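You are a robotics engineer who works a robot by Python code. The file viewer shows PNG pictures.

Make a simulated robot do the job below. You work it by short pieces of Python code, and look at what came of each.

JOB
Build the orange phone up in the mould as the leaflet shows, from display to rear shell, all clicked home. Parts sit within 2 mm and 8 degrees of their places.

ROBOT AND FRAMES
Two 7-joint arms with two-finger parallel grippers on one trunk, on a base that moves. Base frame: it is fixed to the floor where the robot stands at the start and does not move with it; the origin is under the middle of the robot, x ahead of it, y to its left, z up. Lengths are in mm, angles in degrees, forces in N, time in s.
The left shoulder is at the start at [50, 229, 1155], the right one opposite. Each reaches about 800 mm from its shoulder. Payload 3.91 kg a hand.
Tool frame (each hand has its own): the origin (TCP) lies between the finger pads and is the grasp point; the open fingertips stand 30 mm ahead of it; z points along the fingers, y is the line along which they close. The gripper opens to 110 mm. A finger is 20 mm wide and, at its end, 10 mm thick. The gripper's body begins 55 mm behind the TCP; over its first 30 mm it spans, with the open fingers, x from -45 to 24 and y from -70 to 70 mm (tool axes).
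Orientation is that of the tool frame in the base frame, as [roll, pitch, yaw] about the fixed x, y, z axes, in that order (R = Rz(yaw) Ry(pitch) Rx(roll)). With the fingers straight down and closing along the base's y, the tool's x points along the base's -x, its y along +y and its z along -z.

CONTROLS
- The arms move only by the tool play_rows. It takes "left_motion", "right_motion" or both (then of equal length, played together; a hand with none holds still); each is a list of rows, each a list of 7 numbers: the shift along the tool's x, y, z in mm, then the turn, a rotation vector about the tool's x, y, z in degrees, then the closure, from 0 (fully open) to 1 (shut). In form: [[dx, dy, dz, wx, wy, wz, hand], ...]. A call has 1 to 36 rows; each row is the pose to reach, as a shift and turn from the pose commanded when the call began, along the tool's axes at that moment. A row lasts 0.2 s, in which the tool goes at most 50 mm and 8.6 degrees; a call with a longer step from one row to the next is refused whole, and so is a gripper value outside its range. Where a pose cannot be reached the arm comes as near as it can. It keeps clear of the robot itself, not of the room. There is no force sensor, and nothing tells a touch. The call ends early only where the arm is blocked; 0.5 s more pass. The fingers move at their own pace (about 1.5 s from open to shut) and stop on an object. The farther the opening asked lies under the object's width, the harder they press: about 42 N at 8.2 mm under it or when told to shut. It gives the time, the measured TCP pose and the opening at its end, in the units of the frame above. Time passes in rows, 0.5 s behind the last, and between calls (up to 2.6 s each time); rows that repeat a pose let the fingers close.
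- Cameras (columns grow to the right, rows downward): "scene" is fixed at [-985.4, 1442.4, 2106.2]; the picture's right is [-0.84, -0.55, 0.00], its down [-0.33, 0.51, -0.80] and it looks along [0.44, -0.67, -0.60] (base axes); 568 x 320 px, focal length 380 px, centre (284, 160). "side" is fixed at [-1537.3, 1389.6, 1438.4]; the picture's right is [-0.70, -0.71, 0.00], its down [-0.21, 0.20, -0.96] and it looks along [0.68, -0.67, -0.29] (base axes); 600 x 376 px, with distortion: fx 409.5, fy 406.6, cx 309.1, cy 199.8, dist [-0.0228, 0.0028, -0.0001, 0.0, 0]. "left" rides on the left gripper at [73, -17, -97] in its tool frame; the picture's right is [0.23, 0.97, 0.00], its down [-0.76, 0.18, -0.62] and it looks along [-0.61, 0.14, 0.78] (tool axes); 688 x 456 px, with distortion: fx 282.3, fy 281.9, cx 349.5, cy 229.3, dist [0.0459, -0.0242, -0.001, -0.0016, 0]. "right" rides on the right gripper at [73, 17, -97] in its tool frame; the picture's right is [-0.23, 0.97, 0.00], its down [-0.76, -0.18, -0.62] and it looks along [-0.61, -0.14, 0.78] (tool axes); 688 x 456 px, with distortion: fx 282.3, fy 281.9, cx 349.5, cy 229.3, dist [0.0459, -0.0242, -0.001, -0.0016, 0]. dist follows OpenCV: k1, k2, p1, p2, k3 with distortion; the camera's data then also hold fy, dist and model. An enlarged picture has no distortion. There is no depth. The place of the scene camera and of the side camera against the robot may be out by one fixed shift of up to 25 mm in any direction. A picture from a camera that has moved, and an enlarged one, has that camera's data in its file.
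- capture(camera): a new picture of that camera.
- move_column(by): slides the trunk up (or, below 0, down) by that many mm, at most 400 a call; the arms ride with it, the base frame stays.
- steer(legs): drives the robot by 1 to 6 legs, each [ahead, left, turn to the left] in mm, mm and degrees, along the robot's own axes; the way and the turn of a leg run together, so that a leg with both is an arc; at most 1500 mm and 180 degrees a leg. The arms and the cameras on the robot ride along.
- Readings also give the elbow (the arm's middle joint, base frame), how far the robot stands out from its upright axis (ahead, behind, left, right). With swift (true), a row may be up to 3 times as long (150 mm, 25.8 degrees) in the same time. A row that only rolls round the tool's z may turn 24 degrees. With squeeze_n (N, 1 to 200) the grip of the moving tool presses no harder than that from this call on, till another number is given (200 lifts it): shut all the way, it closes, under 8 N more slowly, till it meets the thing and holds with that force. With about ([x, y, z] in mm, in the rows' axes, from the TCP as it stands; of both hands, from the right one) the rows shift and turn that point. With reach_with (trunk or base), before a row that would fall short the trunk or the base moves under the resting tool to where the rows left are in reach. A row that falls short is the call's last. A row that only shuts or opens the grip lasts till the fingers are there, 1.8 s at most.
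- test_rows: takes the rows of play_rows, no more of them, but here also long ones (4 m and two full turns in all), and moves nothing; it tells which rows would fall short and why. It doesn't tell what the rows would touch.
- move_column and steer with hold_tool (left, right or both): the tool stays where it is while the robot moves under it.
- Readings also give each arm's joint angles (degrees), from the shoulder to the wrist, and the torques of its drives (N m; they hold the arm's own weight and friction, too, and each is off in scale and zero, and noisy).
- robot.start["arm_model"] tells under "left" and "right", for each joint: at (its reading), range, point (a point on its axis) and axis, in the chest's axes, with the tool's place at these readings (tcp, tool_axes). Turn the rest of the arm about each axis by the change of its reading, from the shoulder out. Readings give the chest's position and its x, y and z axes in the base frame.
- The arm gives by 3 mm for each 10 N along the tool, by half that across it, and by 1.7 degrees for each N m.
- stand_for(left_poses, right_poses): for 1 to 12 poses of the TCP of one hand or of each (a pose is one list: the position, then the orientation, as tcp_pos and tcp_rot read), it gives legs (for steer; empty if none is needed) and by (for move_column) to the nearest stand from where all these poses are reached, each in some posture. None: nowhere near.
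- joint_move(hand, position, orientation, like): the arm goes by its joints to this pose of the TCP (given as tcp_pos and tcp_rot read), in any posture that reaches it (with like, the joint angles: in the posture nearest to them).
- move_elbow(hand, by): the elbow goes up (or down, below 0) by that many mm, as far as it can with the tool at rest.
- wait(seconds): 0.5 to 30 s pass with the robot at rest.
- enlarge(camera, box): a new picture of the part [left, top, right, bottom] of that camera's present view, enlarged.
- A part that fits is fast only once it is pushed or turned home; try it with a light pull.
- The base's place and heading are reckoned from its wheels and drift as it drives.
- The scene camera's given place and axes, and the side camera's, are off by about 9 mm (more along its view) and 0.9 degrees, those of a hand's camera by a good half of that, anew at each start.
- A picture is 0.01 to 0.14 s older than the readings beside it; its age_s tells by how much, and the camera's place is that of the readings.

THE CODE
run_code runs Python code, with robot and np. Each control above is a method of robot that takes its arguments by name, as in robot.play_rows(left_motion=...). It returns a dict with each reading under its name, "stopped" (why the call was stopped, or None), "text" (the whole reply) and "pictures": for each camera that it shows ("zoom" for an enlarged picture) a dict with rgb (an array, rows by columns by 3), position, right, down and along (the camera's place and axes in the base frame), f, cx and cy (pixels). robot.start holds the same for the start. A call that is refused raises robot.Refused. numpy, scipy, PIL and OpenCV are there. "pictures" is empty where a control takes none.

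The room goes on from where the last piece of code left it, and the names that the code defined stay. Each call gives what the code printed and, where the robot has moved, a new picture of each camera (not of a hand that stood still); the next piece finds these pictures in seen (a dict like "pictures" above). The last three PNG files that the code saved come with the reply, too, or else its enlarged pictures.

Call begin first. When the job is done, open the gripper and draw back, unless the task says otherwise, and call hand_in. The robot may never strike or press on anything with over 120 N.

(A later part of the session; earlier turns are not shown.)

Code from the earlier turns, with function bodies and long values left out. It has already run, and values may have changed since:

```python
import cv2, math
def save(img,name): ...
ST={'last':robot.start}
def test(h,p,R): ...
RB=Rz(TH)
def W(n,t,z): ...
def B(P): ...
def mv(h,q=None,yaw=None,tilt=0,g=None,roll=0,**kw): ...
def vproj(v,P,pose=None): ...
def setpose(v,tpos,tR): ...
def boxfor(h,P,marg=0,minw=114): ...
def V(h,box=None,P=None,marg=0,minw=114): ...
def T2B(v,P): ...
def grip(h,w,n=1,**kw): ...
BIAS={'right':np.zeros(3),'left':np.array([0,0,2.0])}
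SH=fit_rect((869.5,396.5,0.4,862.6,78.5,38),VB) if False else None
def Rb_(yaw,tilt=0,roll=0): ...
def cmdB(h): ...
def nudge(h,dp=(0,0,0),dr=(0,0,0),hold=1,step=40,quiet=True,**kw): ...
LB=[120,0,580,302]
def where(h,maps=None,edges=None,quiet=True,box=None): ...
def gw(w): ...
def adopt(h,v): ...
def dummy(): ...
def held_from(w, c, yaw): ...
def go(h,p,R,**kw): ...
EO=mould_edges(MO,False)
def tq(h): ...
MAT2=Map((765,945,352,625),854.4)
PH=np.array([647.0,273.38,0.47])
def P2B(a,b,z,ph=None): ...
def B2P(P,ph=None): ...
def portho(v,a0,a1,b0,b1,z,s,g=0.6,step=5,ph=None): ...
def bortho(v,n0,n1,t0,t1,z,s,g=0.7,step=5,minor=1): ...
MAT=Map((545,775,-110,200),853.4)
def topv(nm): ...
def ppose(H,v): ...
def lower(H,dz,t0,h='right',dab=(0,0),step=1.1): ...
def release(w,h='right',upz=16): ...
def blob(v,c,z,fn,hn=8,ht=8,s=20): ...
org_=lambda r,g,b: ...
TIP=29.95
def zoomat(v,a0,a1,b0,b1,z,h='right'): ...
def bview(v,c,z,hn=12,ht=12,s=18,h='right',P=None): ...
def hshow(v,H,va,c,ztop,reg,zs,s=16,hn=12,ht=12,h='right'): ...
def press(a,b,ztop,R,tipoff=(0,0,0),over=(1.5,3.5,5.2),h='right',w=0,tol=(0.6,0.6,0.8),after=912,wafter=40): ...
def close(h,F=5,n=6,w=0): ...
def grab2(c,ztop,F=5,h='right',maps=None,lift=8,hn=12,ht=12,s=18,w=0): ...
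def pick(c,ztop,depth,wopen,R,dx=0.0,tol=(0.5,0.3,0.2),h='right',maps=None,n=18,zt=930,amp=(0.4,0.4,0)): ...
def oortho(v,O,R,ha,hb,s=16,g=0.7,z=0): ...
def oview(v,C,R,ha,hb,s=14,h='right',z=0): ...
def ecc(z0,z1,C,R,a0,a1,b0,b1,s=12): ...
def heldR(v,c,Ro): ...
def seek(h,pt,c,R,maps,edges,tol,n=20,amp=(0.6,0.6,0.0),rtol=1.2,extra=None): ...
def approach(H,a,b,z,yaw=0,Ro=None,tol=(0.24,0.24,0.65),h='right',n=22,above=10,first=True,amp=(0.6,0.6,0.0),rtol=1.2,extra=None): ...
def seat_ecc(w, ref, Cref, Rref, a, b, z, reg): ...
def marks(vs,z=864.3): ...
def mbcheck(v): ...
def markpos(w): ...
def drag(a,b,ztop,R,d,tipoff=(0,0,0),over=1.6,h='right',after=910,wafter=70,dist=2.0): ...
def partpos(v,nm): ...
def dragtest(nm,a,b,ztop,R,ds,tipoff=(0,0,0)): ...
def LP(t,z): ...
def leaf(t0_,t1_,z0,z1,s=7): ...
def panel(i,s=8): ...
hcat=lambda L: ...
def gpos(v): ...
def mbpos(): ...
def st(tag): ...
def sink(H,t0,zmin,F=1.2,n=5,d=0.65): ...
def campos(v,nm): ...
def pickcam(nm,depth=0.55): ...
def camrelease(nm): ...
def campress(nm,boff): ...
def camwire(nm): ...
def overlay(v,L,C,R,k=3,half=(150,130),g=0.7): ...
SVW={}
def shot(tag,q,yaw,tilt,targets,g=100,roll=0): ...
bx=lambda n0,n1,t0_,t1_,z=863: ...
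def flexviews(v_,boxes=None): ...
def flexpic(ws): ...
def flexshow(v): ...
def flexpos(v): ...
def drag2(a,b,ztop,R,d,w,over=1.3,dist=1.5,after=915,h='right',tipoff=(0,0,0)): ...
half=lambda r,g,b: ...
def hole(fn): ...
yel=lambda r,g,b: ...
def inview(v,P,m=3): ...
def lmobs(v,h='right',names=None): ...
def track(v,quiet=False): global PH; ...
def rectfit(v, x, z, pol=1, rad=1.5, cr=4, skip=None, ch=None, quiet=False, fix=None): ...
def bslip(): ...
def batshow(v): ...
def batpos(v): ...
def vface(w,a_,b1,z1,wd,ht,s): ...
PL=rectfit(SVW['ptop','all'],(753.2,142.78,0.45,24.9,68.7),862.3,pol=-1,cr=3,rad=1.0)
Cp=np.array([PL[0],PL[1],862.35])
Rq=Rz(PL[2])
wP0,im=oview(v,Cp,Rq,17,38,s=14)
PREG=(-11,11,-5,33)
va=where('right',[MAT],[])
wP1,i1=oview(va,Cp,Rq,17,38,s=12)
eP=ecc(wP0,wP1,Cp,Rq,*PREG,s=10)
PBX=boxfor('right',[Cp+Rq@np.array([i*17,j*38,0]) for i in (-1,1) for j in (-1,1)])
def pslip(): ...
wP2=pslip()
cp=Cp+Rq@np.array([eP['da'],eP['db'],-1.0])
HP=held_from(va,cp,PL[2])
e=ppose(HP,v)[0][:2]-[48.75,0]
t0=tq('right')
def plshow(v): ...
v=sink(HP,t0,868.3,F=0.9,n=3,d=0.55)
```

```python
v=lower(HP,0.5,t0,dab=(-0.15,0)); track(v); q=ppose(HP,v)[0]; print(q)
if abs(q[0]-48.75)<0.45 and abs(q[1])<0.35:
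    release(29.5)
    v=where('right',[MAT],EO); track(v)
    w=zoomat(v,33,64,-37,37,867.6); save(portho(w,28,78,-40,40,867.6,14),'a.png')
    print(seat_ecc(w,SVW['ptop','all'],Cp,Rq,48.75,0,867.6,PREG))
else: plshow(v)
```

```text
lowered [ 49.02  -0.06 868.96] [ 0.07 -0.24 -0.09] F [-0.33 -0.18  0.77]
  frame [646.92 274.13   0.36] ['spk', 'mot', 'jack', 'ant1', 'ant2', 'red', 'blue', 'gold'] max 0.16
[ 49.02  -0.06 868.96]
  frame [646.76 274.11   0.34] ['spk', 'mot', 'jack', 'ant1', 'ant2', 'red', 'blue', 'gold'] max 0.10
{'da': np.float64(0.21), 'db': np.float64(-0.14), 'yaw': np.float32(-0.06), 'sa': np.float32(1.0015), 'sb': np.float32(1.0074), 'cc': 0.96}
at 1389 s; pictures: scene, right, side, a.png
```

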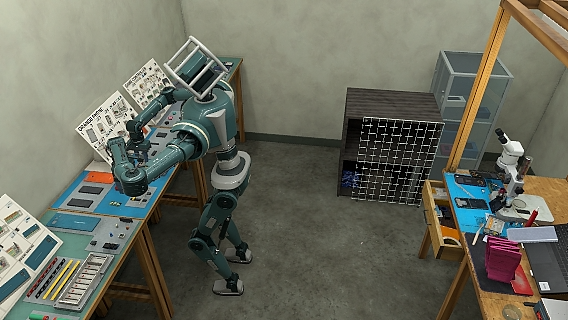

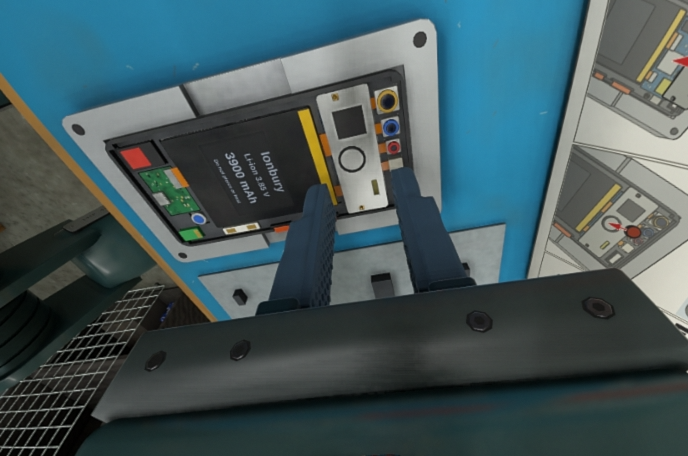

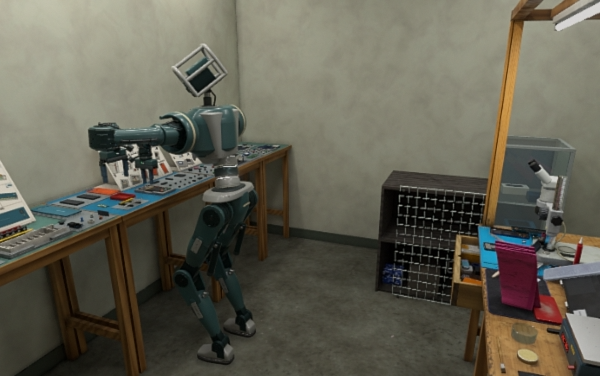

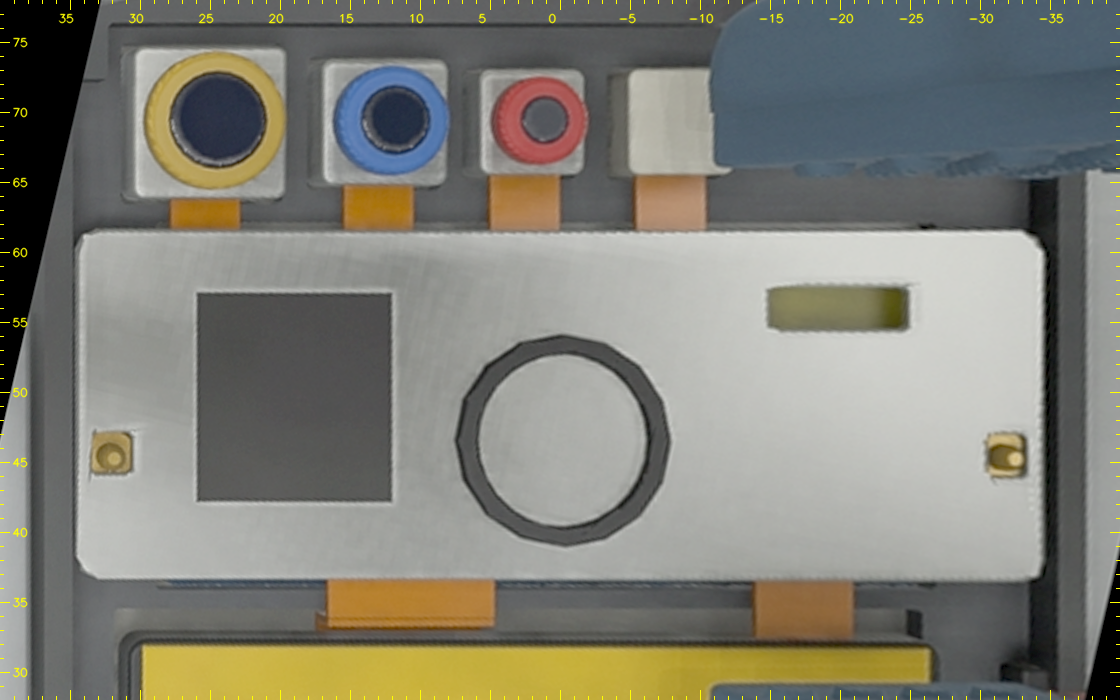

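```python
def plpos(v):
    w=zoomat(v,36,61,-8,34,867.6); return {k:round(float(x),3) for k,x in seat_ecc(w,SVW['ptop','all'],Cp,Rq,48.75,0,867.6,PREG).items()}
go('right',cmdB('right')[0]+[0,0,15],cmdB('right')[1],quiet=True)
R0_=Rb_(PH[2],0); go('right',P2B(47,0,930),R0_,g=gw(34),quiet=True)
v=press(47.3,0,867.7,R0_,w=34,over=(1.5,3.5,5.5,7),wafter=100,after=912); print(plpos(v))
for d in ((1,0),(-1,0)):
    v=drag2(47.3-d[0],0,867.9,R0_,np.array(d,float),34,dist=3.0,after=912); grip('right',100,3); track(v); print(d,plpos(v))
dummy()
```

```text
press 1.5 [ 47.57   0.44 867.62] F [-0.6  -0.28  3.94]
  press 3.5 [ 47.62   0.48 867.53] F [-1.02 -1.54  8.46]
  press 5.5 [ 47.67   0.6  867.48] F [-2.16 -3.15 13.62]
  press 7.0 [ 47.75   0.73 867.4 ] F [-1.56 -2.53 13.7 ]
  frame [646.97 273.84   0.34] ['ant2', 'ear', 'red', 'blue', 'gold'] max 0.04
{'da': 0.1, 'db': -0.05, 'yaw': 0.05, 'sa': 1.006, 'sb': 1.002, 'cc': 0.95}
  dragged [ 49.4    0.08 867.7 ] by [ 2.33  0.02 -0.03] F [-1.51 -0.5   3.13]
  frame [647.44 273.48   0.5 ] ['ant2', 'red', 'blue'] max 0.04
  frame [647.36 273.61   0.47] ['ant2', 'ear', 'red', 'blue', 'gold'] max 0.10
(1, 0) {'da': 0.1, 'db': -0.03, 'yaw': 0.08, 'sa': 1.005, 'sb': 1.002, 'cc': 0.95}
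  dragged [ 46.51  -0.24 867.74] by [-2.14 -0.23  0.01] F [2.41 0.14 2.27]
  frame [646.67 273.44   0.46] ['ant2', 'red', 'blue'] max 0.04
  frame [646.69 273.54   0.47] ['ant2', 'ear', 'red', 'blue', 'gold'] max 0.02
(-1, 0) {'da': 0.09, 'db': -0.04, 'yaw': 0.06, 'sa': 1.007, 'sb': 1.003, 'cc': 0.95}
at 1423 s; pictures: scene, right, side
```

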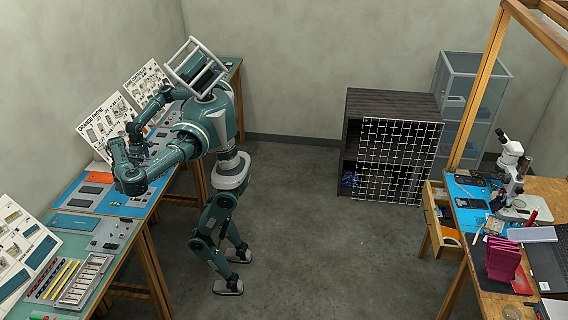

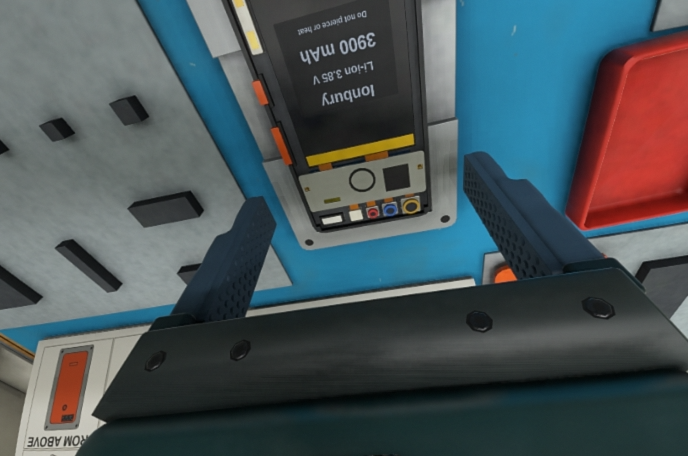

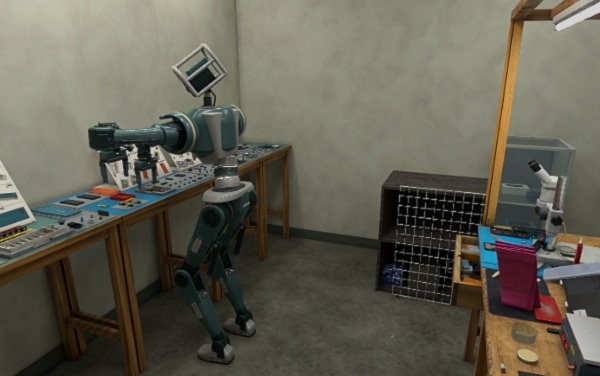

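```python
w=zoomat(v,36,57,-10,10,868); RINGV=w; imr=portho(w,36.35,56.35,-10,10,868.2,24)
cS=(633.24,-90.42)
v=pick(cS,863.65,1.1,17,Rb_(0.45,0),dx=3,tol=(0.6,0.3,0.2),n=24)
wS0,im=bview(v,cS,863.65,10,10,24); save(np.hstack([im,imr]),'a.png')
print(blob(wS0,cS,863.65,org_))
```

```text
hover [635.91 -90.9  898.97] e [ 0.33  0.35 -0.47] [-0.09 -0.11  0.06] w 18.9
  at 3 [636.41 -90.62 892.68] e [-0.05  0.05 -0.19] [-0.05 -0.23  0.01] depth 0.91
(array([631.54, -89.38, 863.65]), np.float64(27.3625))
at 1435 s; pictures: scene, right, side, a.png
```

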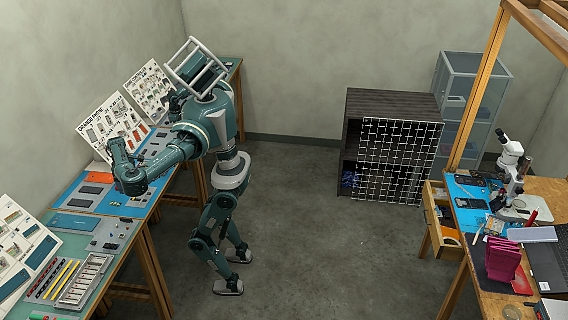

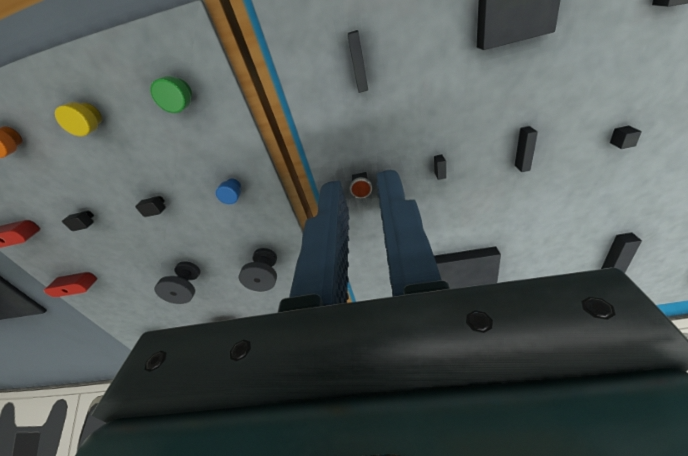

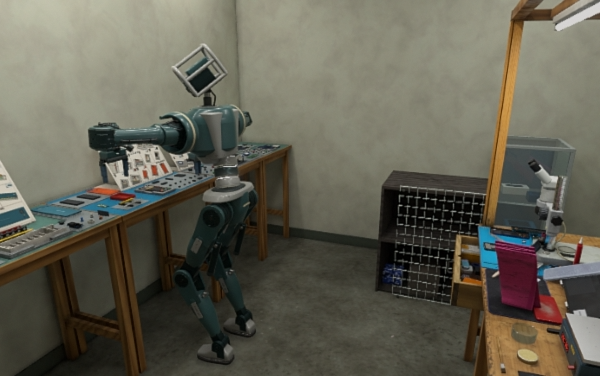

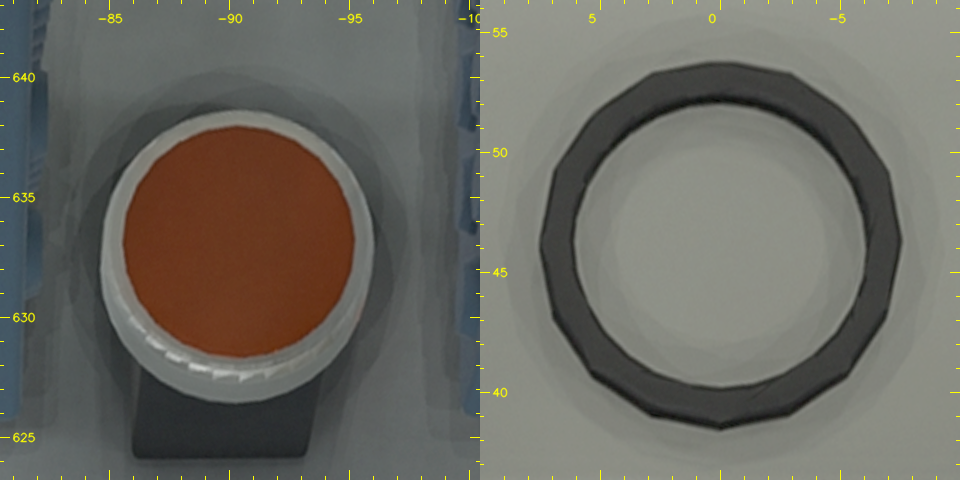

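```python
orng=lambda r,g,b:r>1.5*g
print(blob(wS0,cS,863.65,orng))
va,za,zb=grab2(cS,863.65,5,hn=10,ht=10,s=24)
print(blob(za,cS,863.65,orng),blob(zb,cS,863.65,orng))
```

```text
(array([633.14, -90.37, 863.65]), np.float64(72.67))
  closed w 10.1
  closed at [636.28 -90.65 892.56] w 10.1
(array([633.12, -90.52, 863.65]), np.float64(72.3625)) (array([633.11, -90.46, 863.65]), np.float64(72.045))
at 1438 s; pictures: scene, right, side, a.png
```

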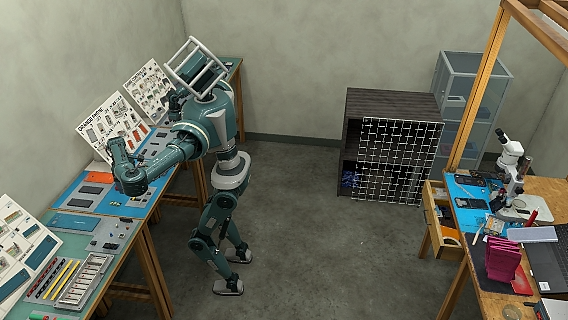

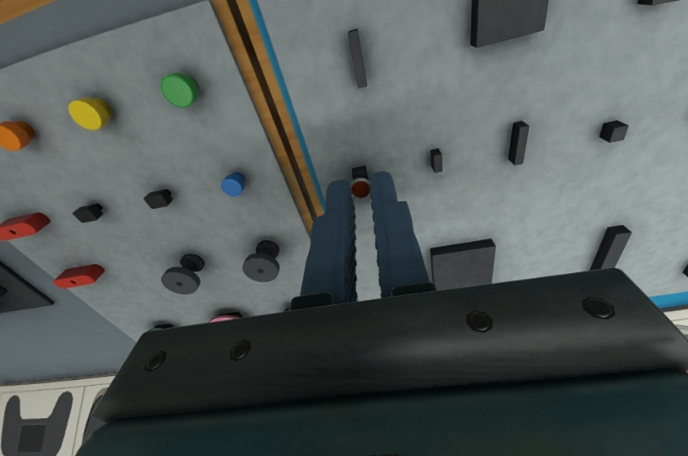

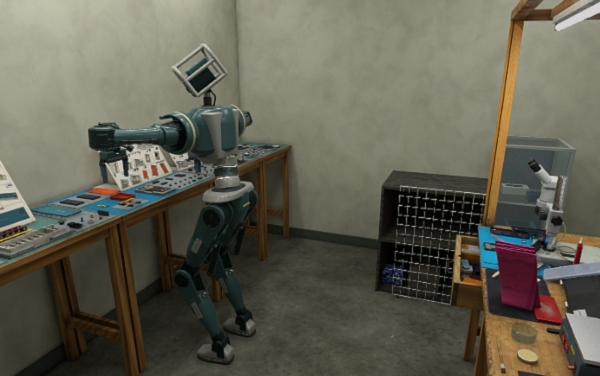

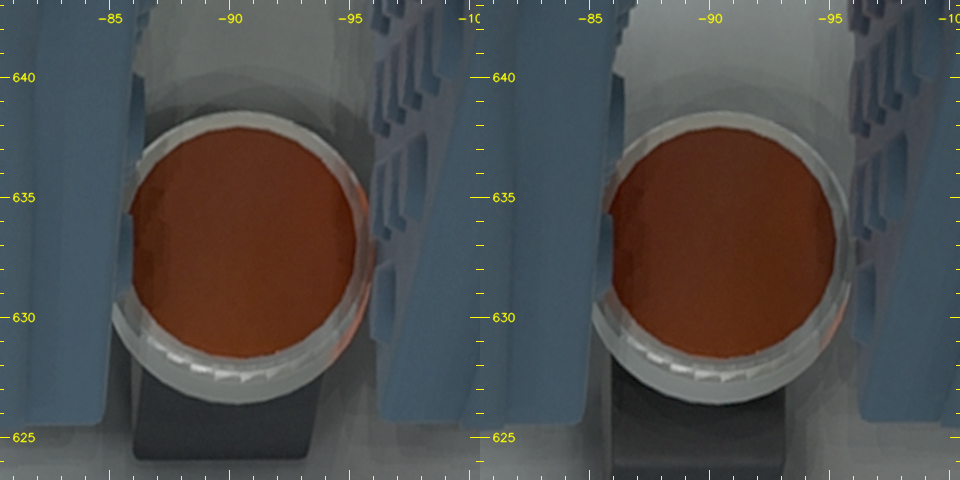

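```python
cS2=(633.11,-90.42); HSe=held_from(va,(*cS2,861.4),0.45); print(HSe[0])
v,ok=approach(HSe,46.27,0,869.1,tol=(0.2,0.2,0.55),n=30)
e=ppose(HSe,v)[0][:2]-[46.27,0]
if abs(e).max()>0.24 or not ok: v,ok=approach(HSe,46.27,0,869.1,tol=(0.2,0.2,0.55),n=30,first=False)
t0=tq('right')
if ok:
    v=lower(HSe,ppose(HSe,v)[0][2]-867.6,t0); track(v); print(ppose(HSe,v)[0])
w=hshow(v,HSe,va,cS2,863.65,(36,56,-10,10),(868.2,ppose(HSe,v)[0][2]+2.25),s=22,ht=10)
```

```text
[ 3.01  0.2  31.18]
  frame [646.65 273.45   0.47] ['ant2'] max 0.00
  aligned 5 [ 46.27  -0.18 869.04] [0.21 0.39 0.01] PH [646.67 273.43   0.47]
  lowered [ 46.2   -0.31 867.98] [0.24 0.42 0.01] F [ 0.31  0.09 -0.67]
  frame [646.67 273.44   0.47] ['ant2'] max 0.00
[ 46.2   -0.31 867.98]
at 1447 s; pictures: scene, right, side, a.png
```

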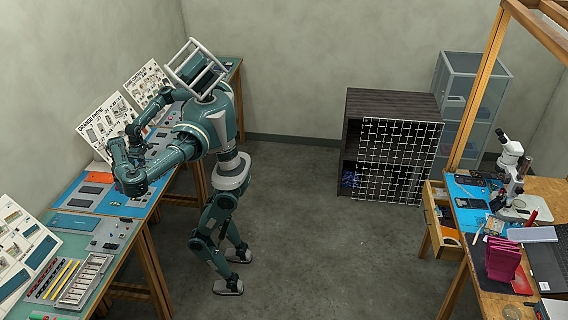

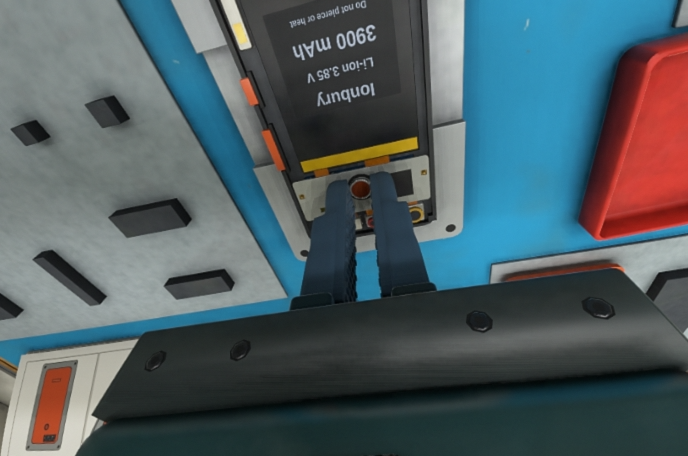

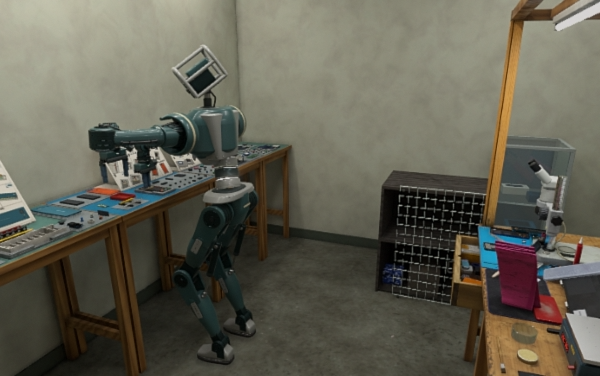

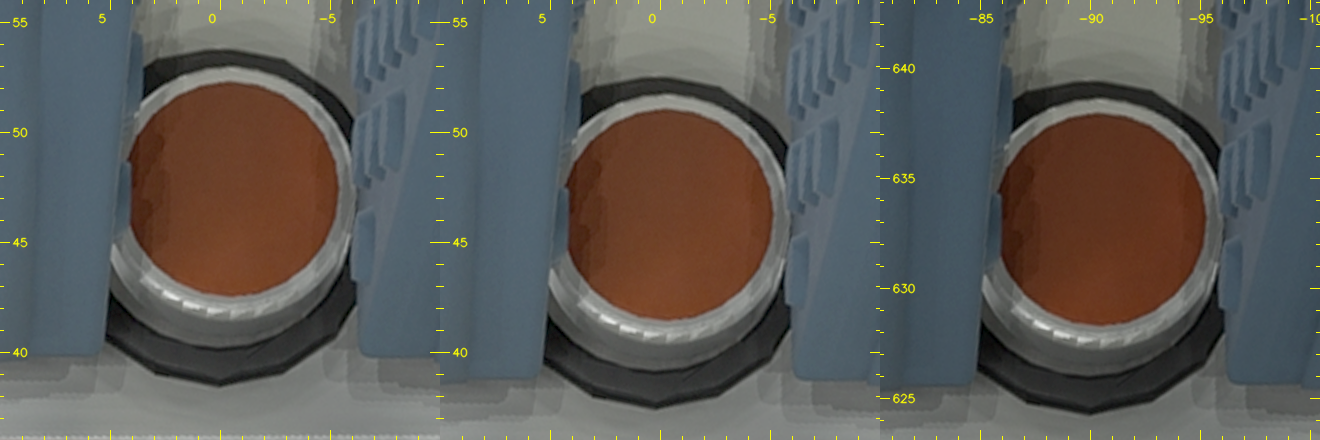

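```python
v=lower(HSe,0.7,t0,dab=(0,0.15)); q=ppose(HSe,v)[0]
def fppos(v):
    w=zoomat(v,36,57,-10,10,869); r_=blob(w,P2B(46.27,0,0)[:2],869.85,orng); return np.r_[B2P(r_[0])[:2],r_[1]],w
if q[2]<868.0 and abs(q[1])<0.45 and abs(q[0]-46.27)<0.45:
    release(16); grip('right',70,3); v=where('right',[MAT],EO); track(v); r_,w=fppos(v); print(r_)
    save(np.hstack([portho(w,36,56,-10,10,z_,24) for z_ in (868.2,869.85)]),'a.png')
else: w=hshow(v,HSe,va,cS2,863.65,(36,56,-10,10),(868.2,ppose(HSe,v)[0][2]+2.25),s=22,ht=10)
```

```text
lowered [ 46.24  -0.22 867.42] [0.24 0.41 0.04] F [0.61 0.13 0.38]
  frame [646.66 273.46   0.49] ['ant2', 'ear', 'red', 'blue', 'gold'] max 0.03
[46.48 -0.3  73.45]
at 1452 s; pictures: scene, right, side, a.png
```

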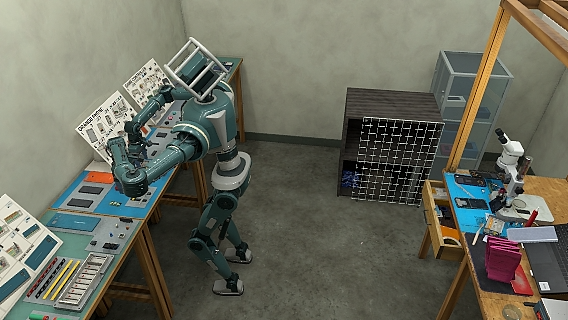

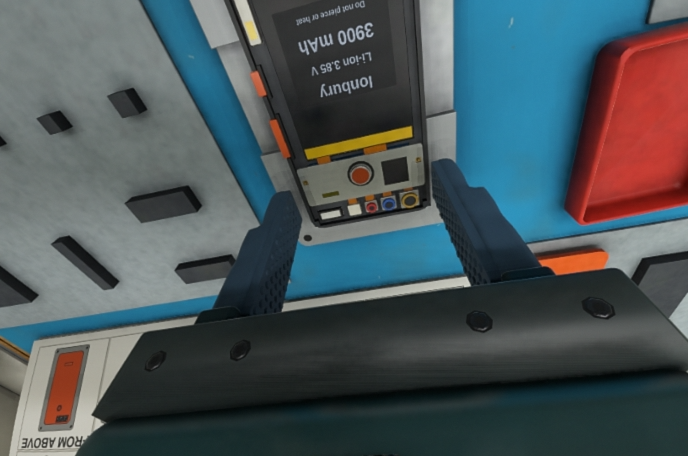

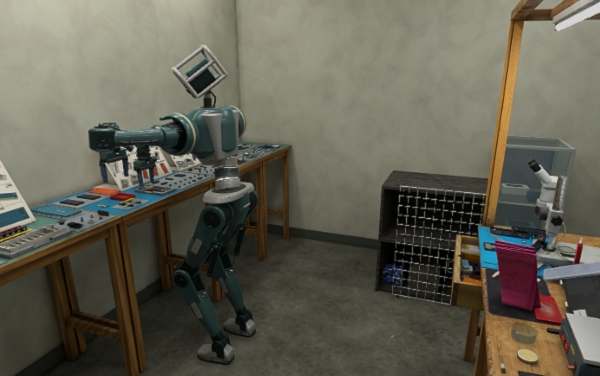

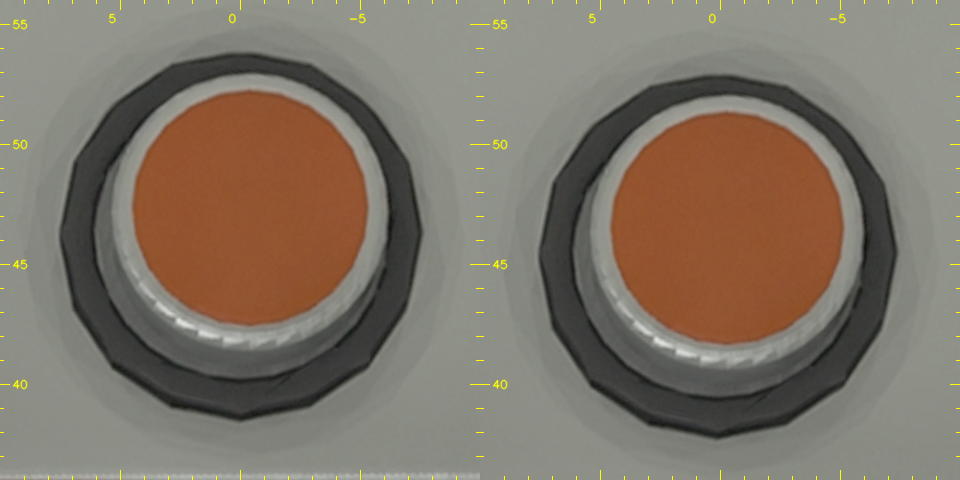

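```python
R0_=Rb_(PH[2],0)
v=press(46.27,0,869.9,R0_,over=(1.5,3.5,5.2),wafter=None,after=912); grip('right',80,4); track(v); print(fppos(v)[0])
for d in ((0,1),(0,-1)):
    v=drag2(46.27,-d[1],870.1,R0_,np.array(d,float),0,dist=3.0,after=912); grip('right',80,4); track(v); print(d,fppos(v)[0])
dummy()
```

```text
press 1.5 [ 45.91  -0.16 869.9 ] F [ 0.29 -0.17  2.1 ]
  press 3.5 [ 45.93  -0.11 869.8 ] F [-0.42 -1.23  6.46]
  press 5.2 [ 45.98  -0.03 869.69] F [-0.74 -2.13 10.45]
  frame [646.76 273.56   0.55] ['ant2', 'gold'] max 0.01
  frame [646.66 273.43   0.53] ['ant2', 'ear', 'red', 'blue', 'gold'] max 0.14
[46.44 -0.29 73.2 ]
  dragged [ 46.43   1.19 869.93] by [ 0.24  1.91 -0.01] F [-0.83 -1.78  2.26]
  frame [646.87 274.05   0.62] ['ant2', 'gold'] max 0.02
  frame [647.12 273.33   0.53] ['ant2', 'ear', 'red', 'blue', 'gold'] max 0.07
(0, 1) [46.51  0.48 73.38]
  dragged [ 46.45  -0.59 869.93] by [ 0.21 -2.35  0.01] F [0.22 2.65 0.8 ]
  frame [646.95 273.42   0.49] ['ant2', 'gold'] max 0.02
  frame [646.98 273.53   0.48] ['ant2', 'ear', 'red', 'blue', 'gold'] max 0.04
(0, -1) [46.56 -0.6  73.4 ]
at 1483 s; pictures: scene, right, side
```

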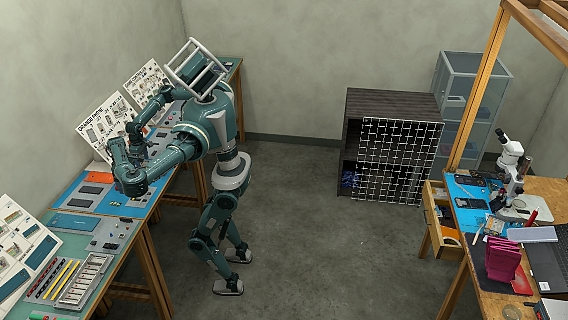

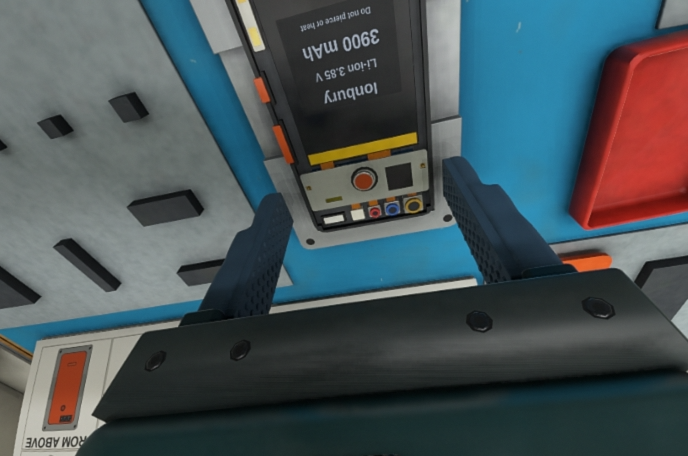

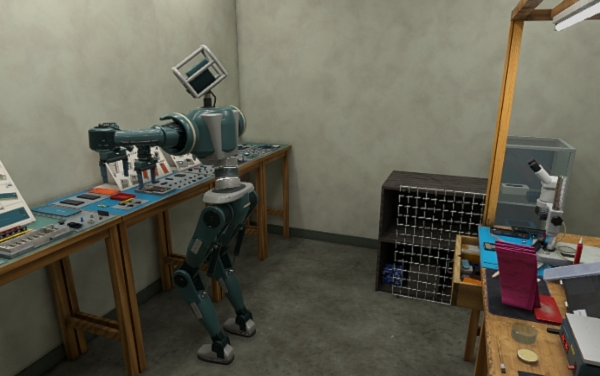

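```python
pt=np.array([0,0,TIP]); c=P2B(46.27,-0.3,870.1+1.5); p=c-R0_@pt
go('right',p+[0,0,8],R0_,g=1.0,hold=6,quiet=True,squeeze_n=10)
v=where('right',[MAT],EO); adopt('right',v); go('right',p,R0_,step=3,hold=1,quiet=True); t0=tq('right')
nudge('right',(0,0,-3.0),step=1.2); v=st('touch'); q0=T2B(v,pt)
for k_ in range(8):
    nudge('right',(0,0.25,0),step=0.3); v=st('drag'); d=T2B(v,pt)-q0
    if d[1]>0.45: break
nudge('right',(0,0,5),step=5); nudge('right',(0,0,912-cmdB('right')[0][2]),step=8); grip('right',80,5); v=where('right',[MAT],EO); track(v); adopt('right',v); print(fppos(v)[0]); dummy()
```

```text
touch [ 45.91  -0.63 869.92] F [-0.42 -0.64  3.06]
drag [ 45.91  -0.62 869.91] F [-0.13 -0.27  2.51]
drag [ 45.9   -0.6  869.91] F [-0.13 -0.46  2.61]
drag [ 45.9   -0.59 869.89] F [-0.33 -0.28  2.71]
drag [ 45.88  -0.58 869.9 ] F [-0.12 -0.23  2.79]
drag [ 45.89  -0.57 869.89] F [-0.18 -0.27  2.72]
drag [ 45.79   0.18 869.9 ] F [-0.22 -1.14  3.01]
  frame [646.79 274.05   0.62] ['ant2', 'ear', 'red', 'blue', 'gold'] max 0.06
[46.39 -0.47 73.36]
at 1496 s; pictures: scene, side
```

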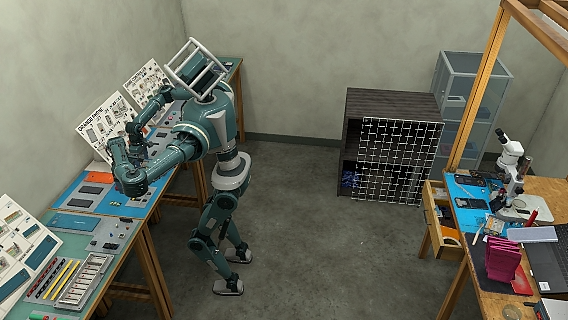

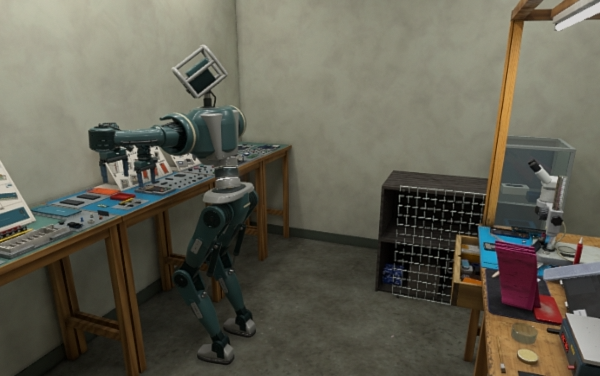

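```python
def centre_fp():
    R0_=Rb_(PH[2],0); ptg=np.array([3,0.2,TIP]); g_=P2B(46.3,0,869.85-0.9)
    go('right',g_-R0_@ptg+[0,0,8],R0_,g=gw(17),hold=5,quiet=True,squeeze_n=4)
    v=where('right',[MAT],EO); adopt('right',v); go('right',g_-R0_@ptg+[0,0,0.4],R0_,step=3,hold=1,quiet=True)
    v,ok,i=seek('right',ptg,g_+[0,0,0.1],R0_,[MAT],EO,np.array((0.7,0.12,0.3)),30,(0.5,0.3,0),0.8); print(ok,i,B2P(T2B(v,ptg)))
    if ok: close('right',3); release(16)
    else: nudge('right',(0,0,16),step=4)
    grip('right',80,4); v=where('right',[MAT],EO); track(v); adopt('right',v); print(fppos(v)[0]); return v
v=centre_fp()
c=P2B(46.27,0,870.1+1.5); p=c-R0_@pt
go('right',p+[0,0,8],R0_,g=1.0,hold=7,quiet=True,squeeze_n=10)
v=where('right',[MAT],EO); adopt('right',v); go('right',p,R0_,step=3,hold=1,quiet=True); t0=tq('right')
nudge('right',(0,0,-7.5),step=1.2); st('over 6'); nudge('right',(0,0,-6),step=1.2,hold=3); st('over 12')
nudge('right',(0,0,6),step=2); nudge('right',dr=(0,0,12),hold=2,astep=3); st('twist'); nudge('right',dr=(0,0,-24),hold=2,astep=3); st('twist'); nudge('right',dr=(0,0,12),hold=2,astep=3); st('twist')
nudge('right',(0,0,9),step=3); nudge('right',(0,0,912-cmdB('right')[0][2]),step=8); grip('right',80,5); v=where('right',[MAT],EO); track(v); adopt('right',v); print(fppos(v)[0])
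for d in ((0,1),):
    v=drag2(46.27,-d[1],870.1,R0_,np.array(d,float),0,dist=3.0,after=912); grip('right',80,4); track(v); print(d,fppos(v)[0])
dummy()
```

```text
True 3 [ 45.75  -0.05 869.03]
  closed w 10.2
  frame [646.78 274.05   0.61] ['ant2', 'ear', 'red', 'blue', 'gold'] max 0.02
[46.36 -0.17 73.4 ]
over 6 [ 46.47   0.04 869.68] F [-1.46 -2.61 12.55]
over 12 [ 46.5    0.08 869.55] F [-2.9  -4.98 22.59]
twist [ 47.09   0.85 869.65] F [-1.1  -0.12 11.22]
twist [ 47.06   0.63 869.65] F [ 0.72 -0.22 11.7 ]
twist [ 47.27   1.   869.68] F [ 0.77  0.28 10.97]
  frame [646.67 273.76   0.52] ['ant2', 'ear', 'red', 'blue', 'gold'] max 0.04
[46.24 -0.06 73.38]
  dragged [ 45.49   1.46 869.96] by [-0.43  2.55  0.05] F [ 0.01 -3.22  4.16]
  frame [646.64 274.21   0.49] ['ant2', 'gold'] max 0.01
  frame [645.9  274.21   0.48] ['ant2', 'ear', 'red', 'blue', 'gold'] max 0.02
(0, 1) [45.96  0.46 73.53]
at 1537 s; pictures: scene, side
```

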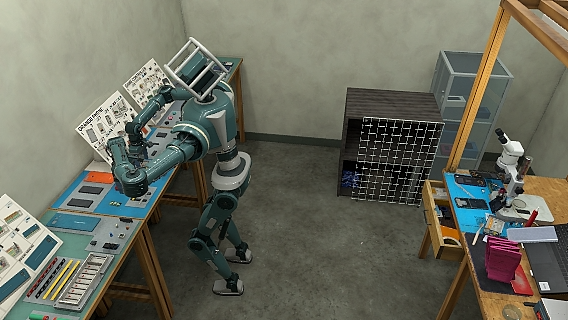

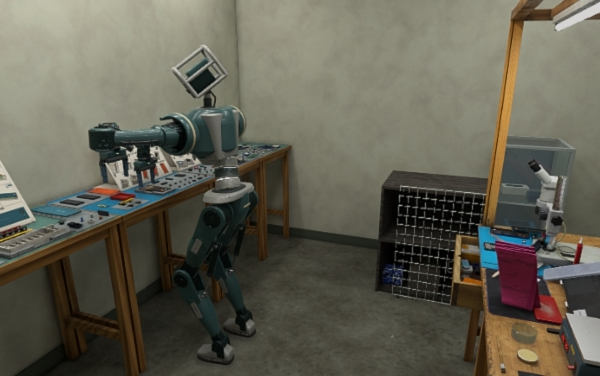

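```python
v=where('right',[MAT],EO); track(v); adopt('right',v)
v=centre_fp()
def facets(w,c,z):
    r_=blob(w,c,z,orng); c=r_[0]; th=np.radians(np.arange(0,360,1.0)); rs=np.arange(4.2,5.4,0.02)
    G=c+rs[None,:,None]*np.stack([np.cos(th),np.sin(th),0*th],1)[:,None]; uv=vproj(w,G).astype('f4')
    I=cv2.remap(w['rgb'].astype('f4'),uv[...,0],uv[...,1],cv2.INTER_CUBIC); k=I[...,0]/(I[...,1]+1); k=(k-k[:,-8:].mean(1,keepdims=True))/(k[:,:8].mean(1,keepdims=True)-k[:,-8:].mean(1,keepdims=True))
    rr=4.2+0.02*k.sum(1); F=np.fft.rfft(rr-rr.mean())/180; m=10+np.argmax(abs(F[10:70])); return m,round(abs(F[m]),4),round(float(-np.degrees(np.angle(F[m]))/m),2)
print('on post',facets(wS0,cS,863.65)); r_,w=fppos(v); print('now',facets(w,P2B(46.27,0,0)[:2],869.85),PH)
save(np.hstack([portho(w,36,56,-10,10,z_,24) for z_ in (868.2,869.85)]),'a.png')
```

```text
frame [646.64 274.19   0.48] ['ant2', 'ear', 'red', 'blue', 'gold'] max 0.03
True 4 [ 46.99   0.07 869.16]
  closed w 10.6
  frame [646.66 274.2    0.49] ['ant2', 'ear', 'red', 'blue', 'gold'] max 0.02
[46.16 -0.22 73.61]
on post (np.int64(24), np.float32(0.0157), 0.89)
now (np.int64(24), np.float32(0.0156), 0.74) [646.66 274.2    0.49]
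at 1551 s; pictures: scene, right, side, a.png
```

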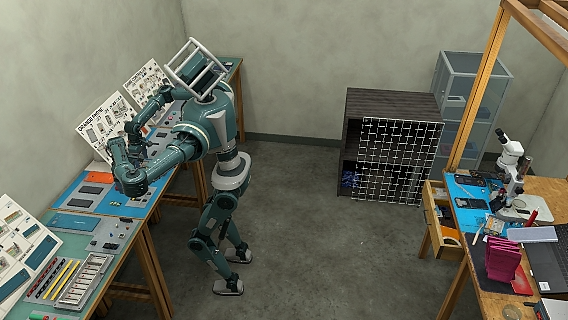

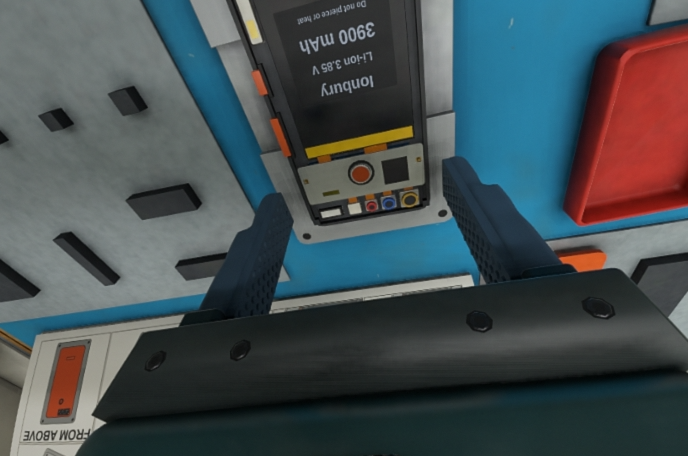

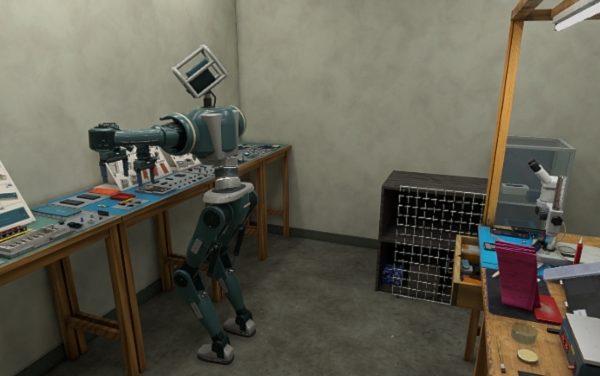

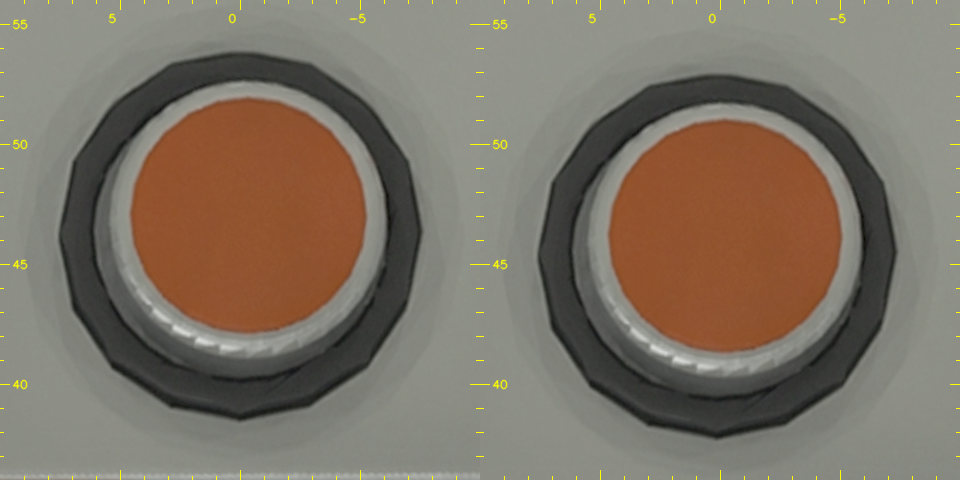

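```python
nudge('right',(0,0,50),step=20); mv('right',(600,-20,1000),0,0,g=gw(60),quiet=True)
print(SH, cmdB('left')[0], B(np.array([137,347,0.])))
print(BIAS)
def shotL(tag,q,yaw,tilt,targets,g=110,roll=0):
    mv('left',q,yaw,tilt,g=gw(g),roll=roll,hold=2,quiet=True); v=where('left',[MAT2],[]); adopt('left',v)
    for k_,P_ in targets.items():
        w=V('left',P=P_); setpose(w,v['T'],v['TR']); SVW[tag,k_]=w
    print(tag,v['ok'],v['T'],v['pos']); return v
STG={'all':bx(780,955,335,445),'nr':bx(782,822,338,378),'nl':bx(782,822,405,445),'far':bx(895,955,350,440)}
print(test('left',W(840,440,985),RB@Rb_(-13,-8)))
```

```text
None [ 600.  560. 1020.] [270.36 257.06   0.  ]
{'right': array([0., 0., 0.]), 'left': array([0.25, 0.  , 0.5 ])}
every row is in reach
at 1554 s; pictures: scene, right, side
```

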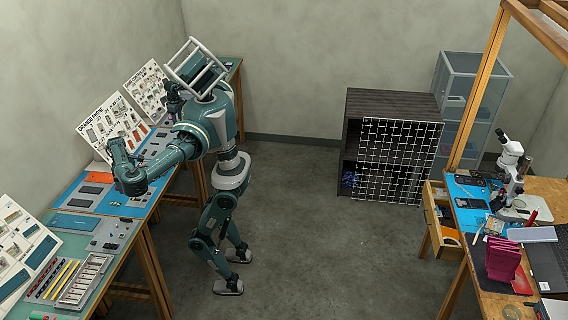

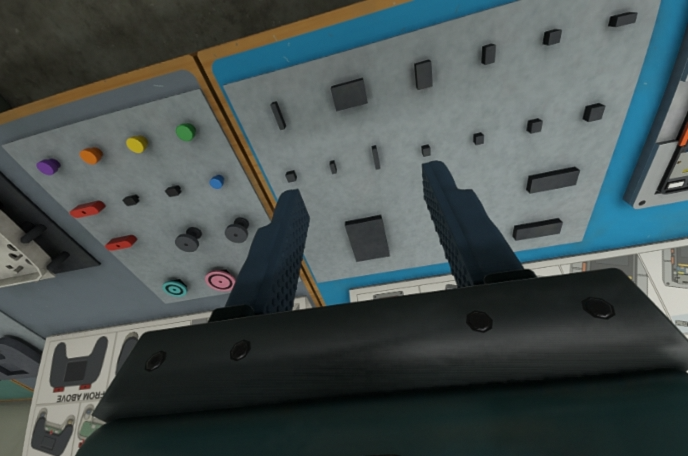

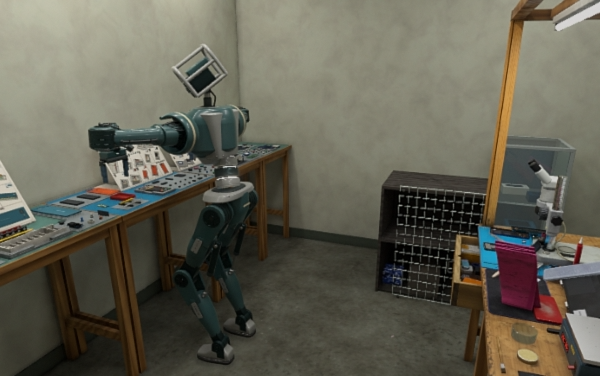

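```python
v=shotL('stop',(850,432,975),-13,-8,STG)
save(np.ascontiguousarray(np.rot90(bortho(SVW['stop','all'],776,956,330,450,862.6,7),0)),'a.png')
save(np.hstack([bortho(SVW['stop','nr'],780,824,336,380,862.6,14),bortho(SVW['stop','nr'],780,824,336,380,854.4,14)]),'b.png')
```

```text
no fix
stop False [849.92 432.26 975.66] [ 786.3   422.92 1074.14]
at 1556 s; pictures: scene, left, side, a.png, b.png
```

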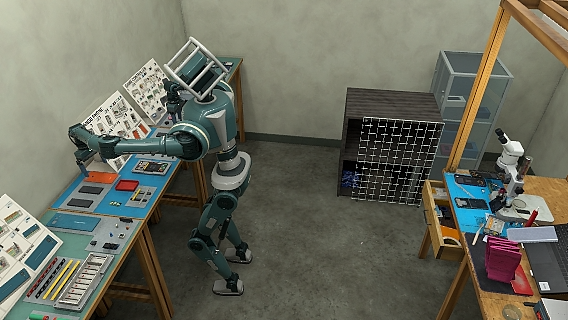

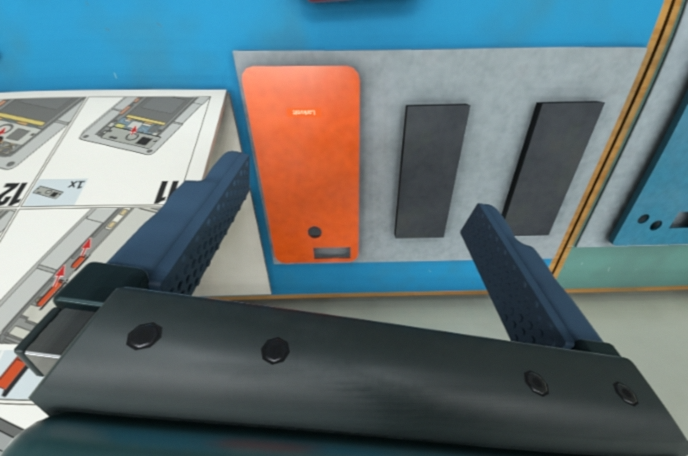

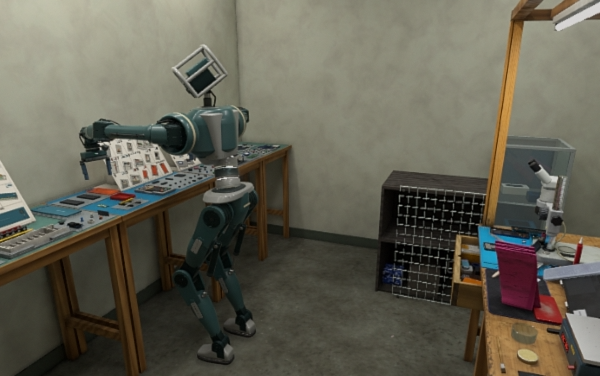

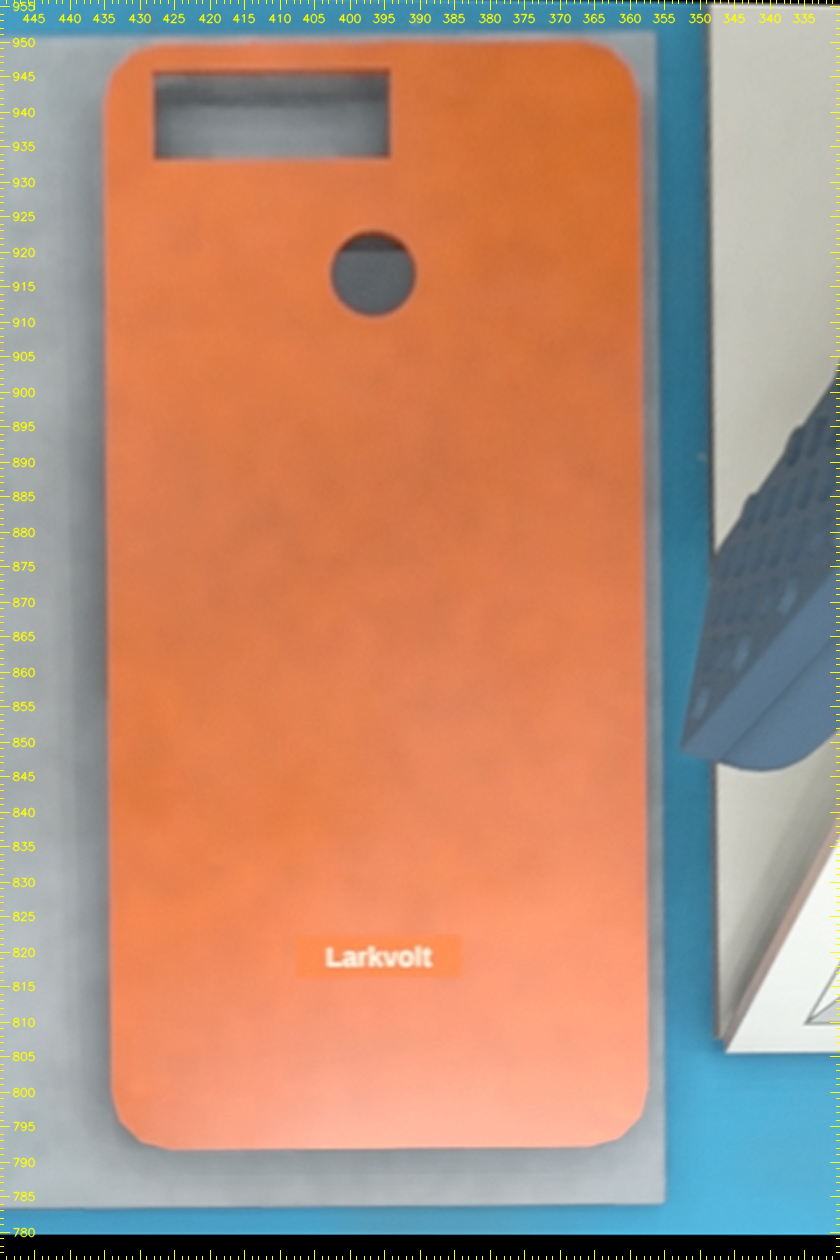

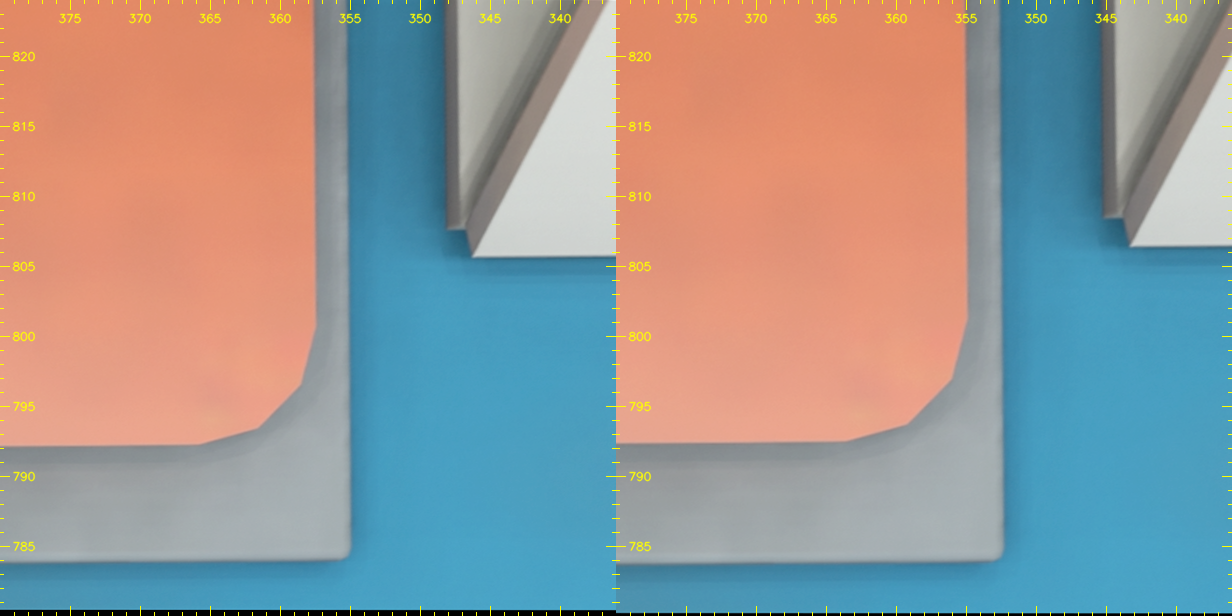

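```python
SHv=SVW['stop','all']; redch=lambda I:I[:,2]-I[:,0]
S0_=rectfit(SHv,(871,396.3,0.45,158,76.7),862.6,pol=1,cr=11,ch=redch)
def leafclear(p,R,w=110):
    # least distance of the body box and fingers to the leaflet (t<344.5, behind its face)
    P=[(x,y,z) for x in (-45,24) for y in (-70,70) for z in (-55,-85)]+[(x,s*(w/2+th),z) for x in (-10.5,10.5) for s in (1,-1) for z,th in ((30.4,10.6),(15,13),(0,17),(-55,20))]
    Q=np.array(p)+np.array(P,float)@R.T
    d=np.maximum(Q[:,1]-344.5,(806+0.56*(Q[:,2]-856)-Q[:,0])/np.hypot(1,0.56)); return d[:8].min().round(1),d[8:].min().round(1)
Rs=Rb_(0.45,22); ptL=np.array([10.3,0,30.35]); print((Rs@ptL),Rs@np.array([-10.3,0,30.35]))
c=np.array([832,391,862.6]); p=c-Rs@ptL; print(p,leafclear(p,Rs,0))
mv('left',(790,420,960),0.45,22,g=1.0,quiet=True,squeeze_n=10)
print(test('left',W(*p),RB@Rs))
go('left',p+[0,0,25],Rs,g=1.0,hold=3,quiet=True,step=20); go('left',p+[0,0,4],Rs,step=5,hold=1,quiet=True)
v=V('left',LB); print(v['T'],T2B(v,ptL)); save(cv2.resize(v['rgb'],None,fx=1.5,fy=1.5),'a.png')
```

```text
rect [871.12 396.3    0.46 158.39  76.62] n [25, 25, 52, 52] med 0.045
[  1.82   0.01 -32.  ] [ 20.92   0.16 -24.28]
[830.18 390.99 894.6 ] (np.float64(12.0), np.float64(29.4))
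every row is in reach
[828.59 390.19 897.32] [830.41 390.34 865.32]
at 1562 s; pictures: scene, left, side, a.png
```

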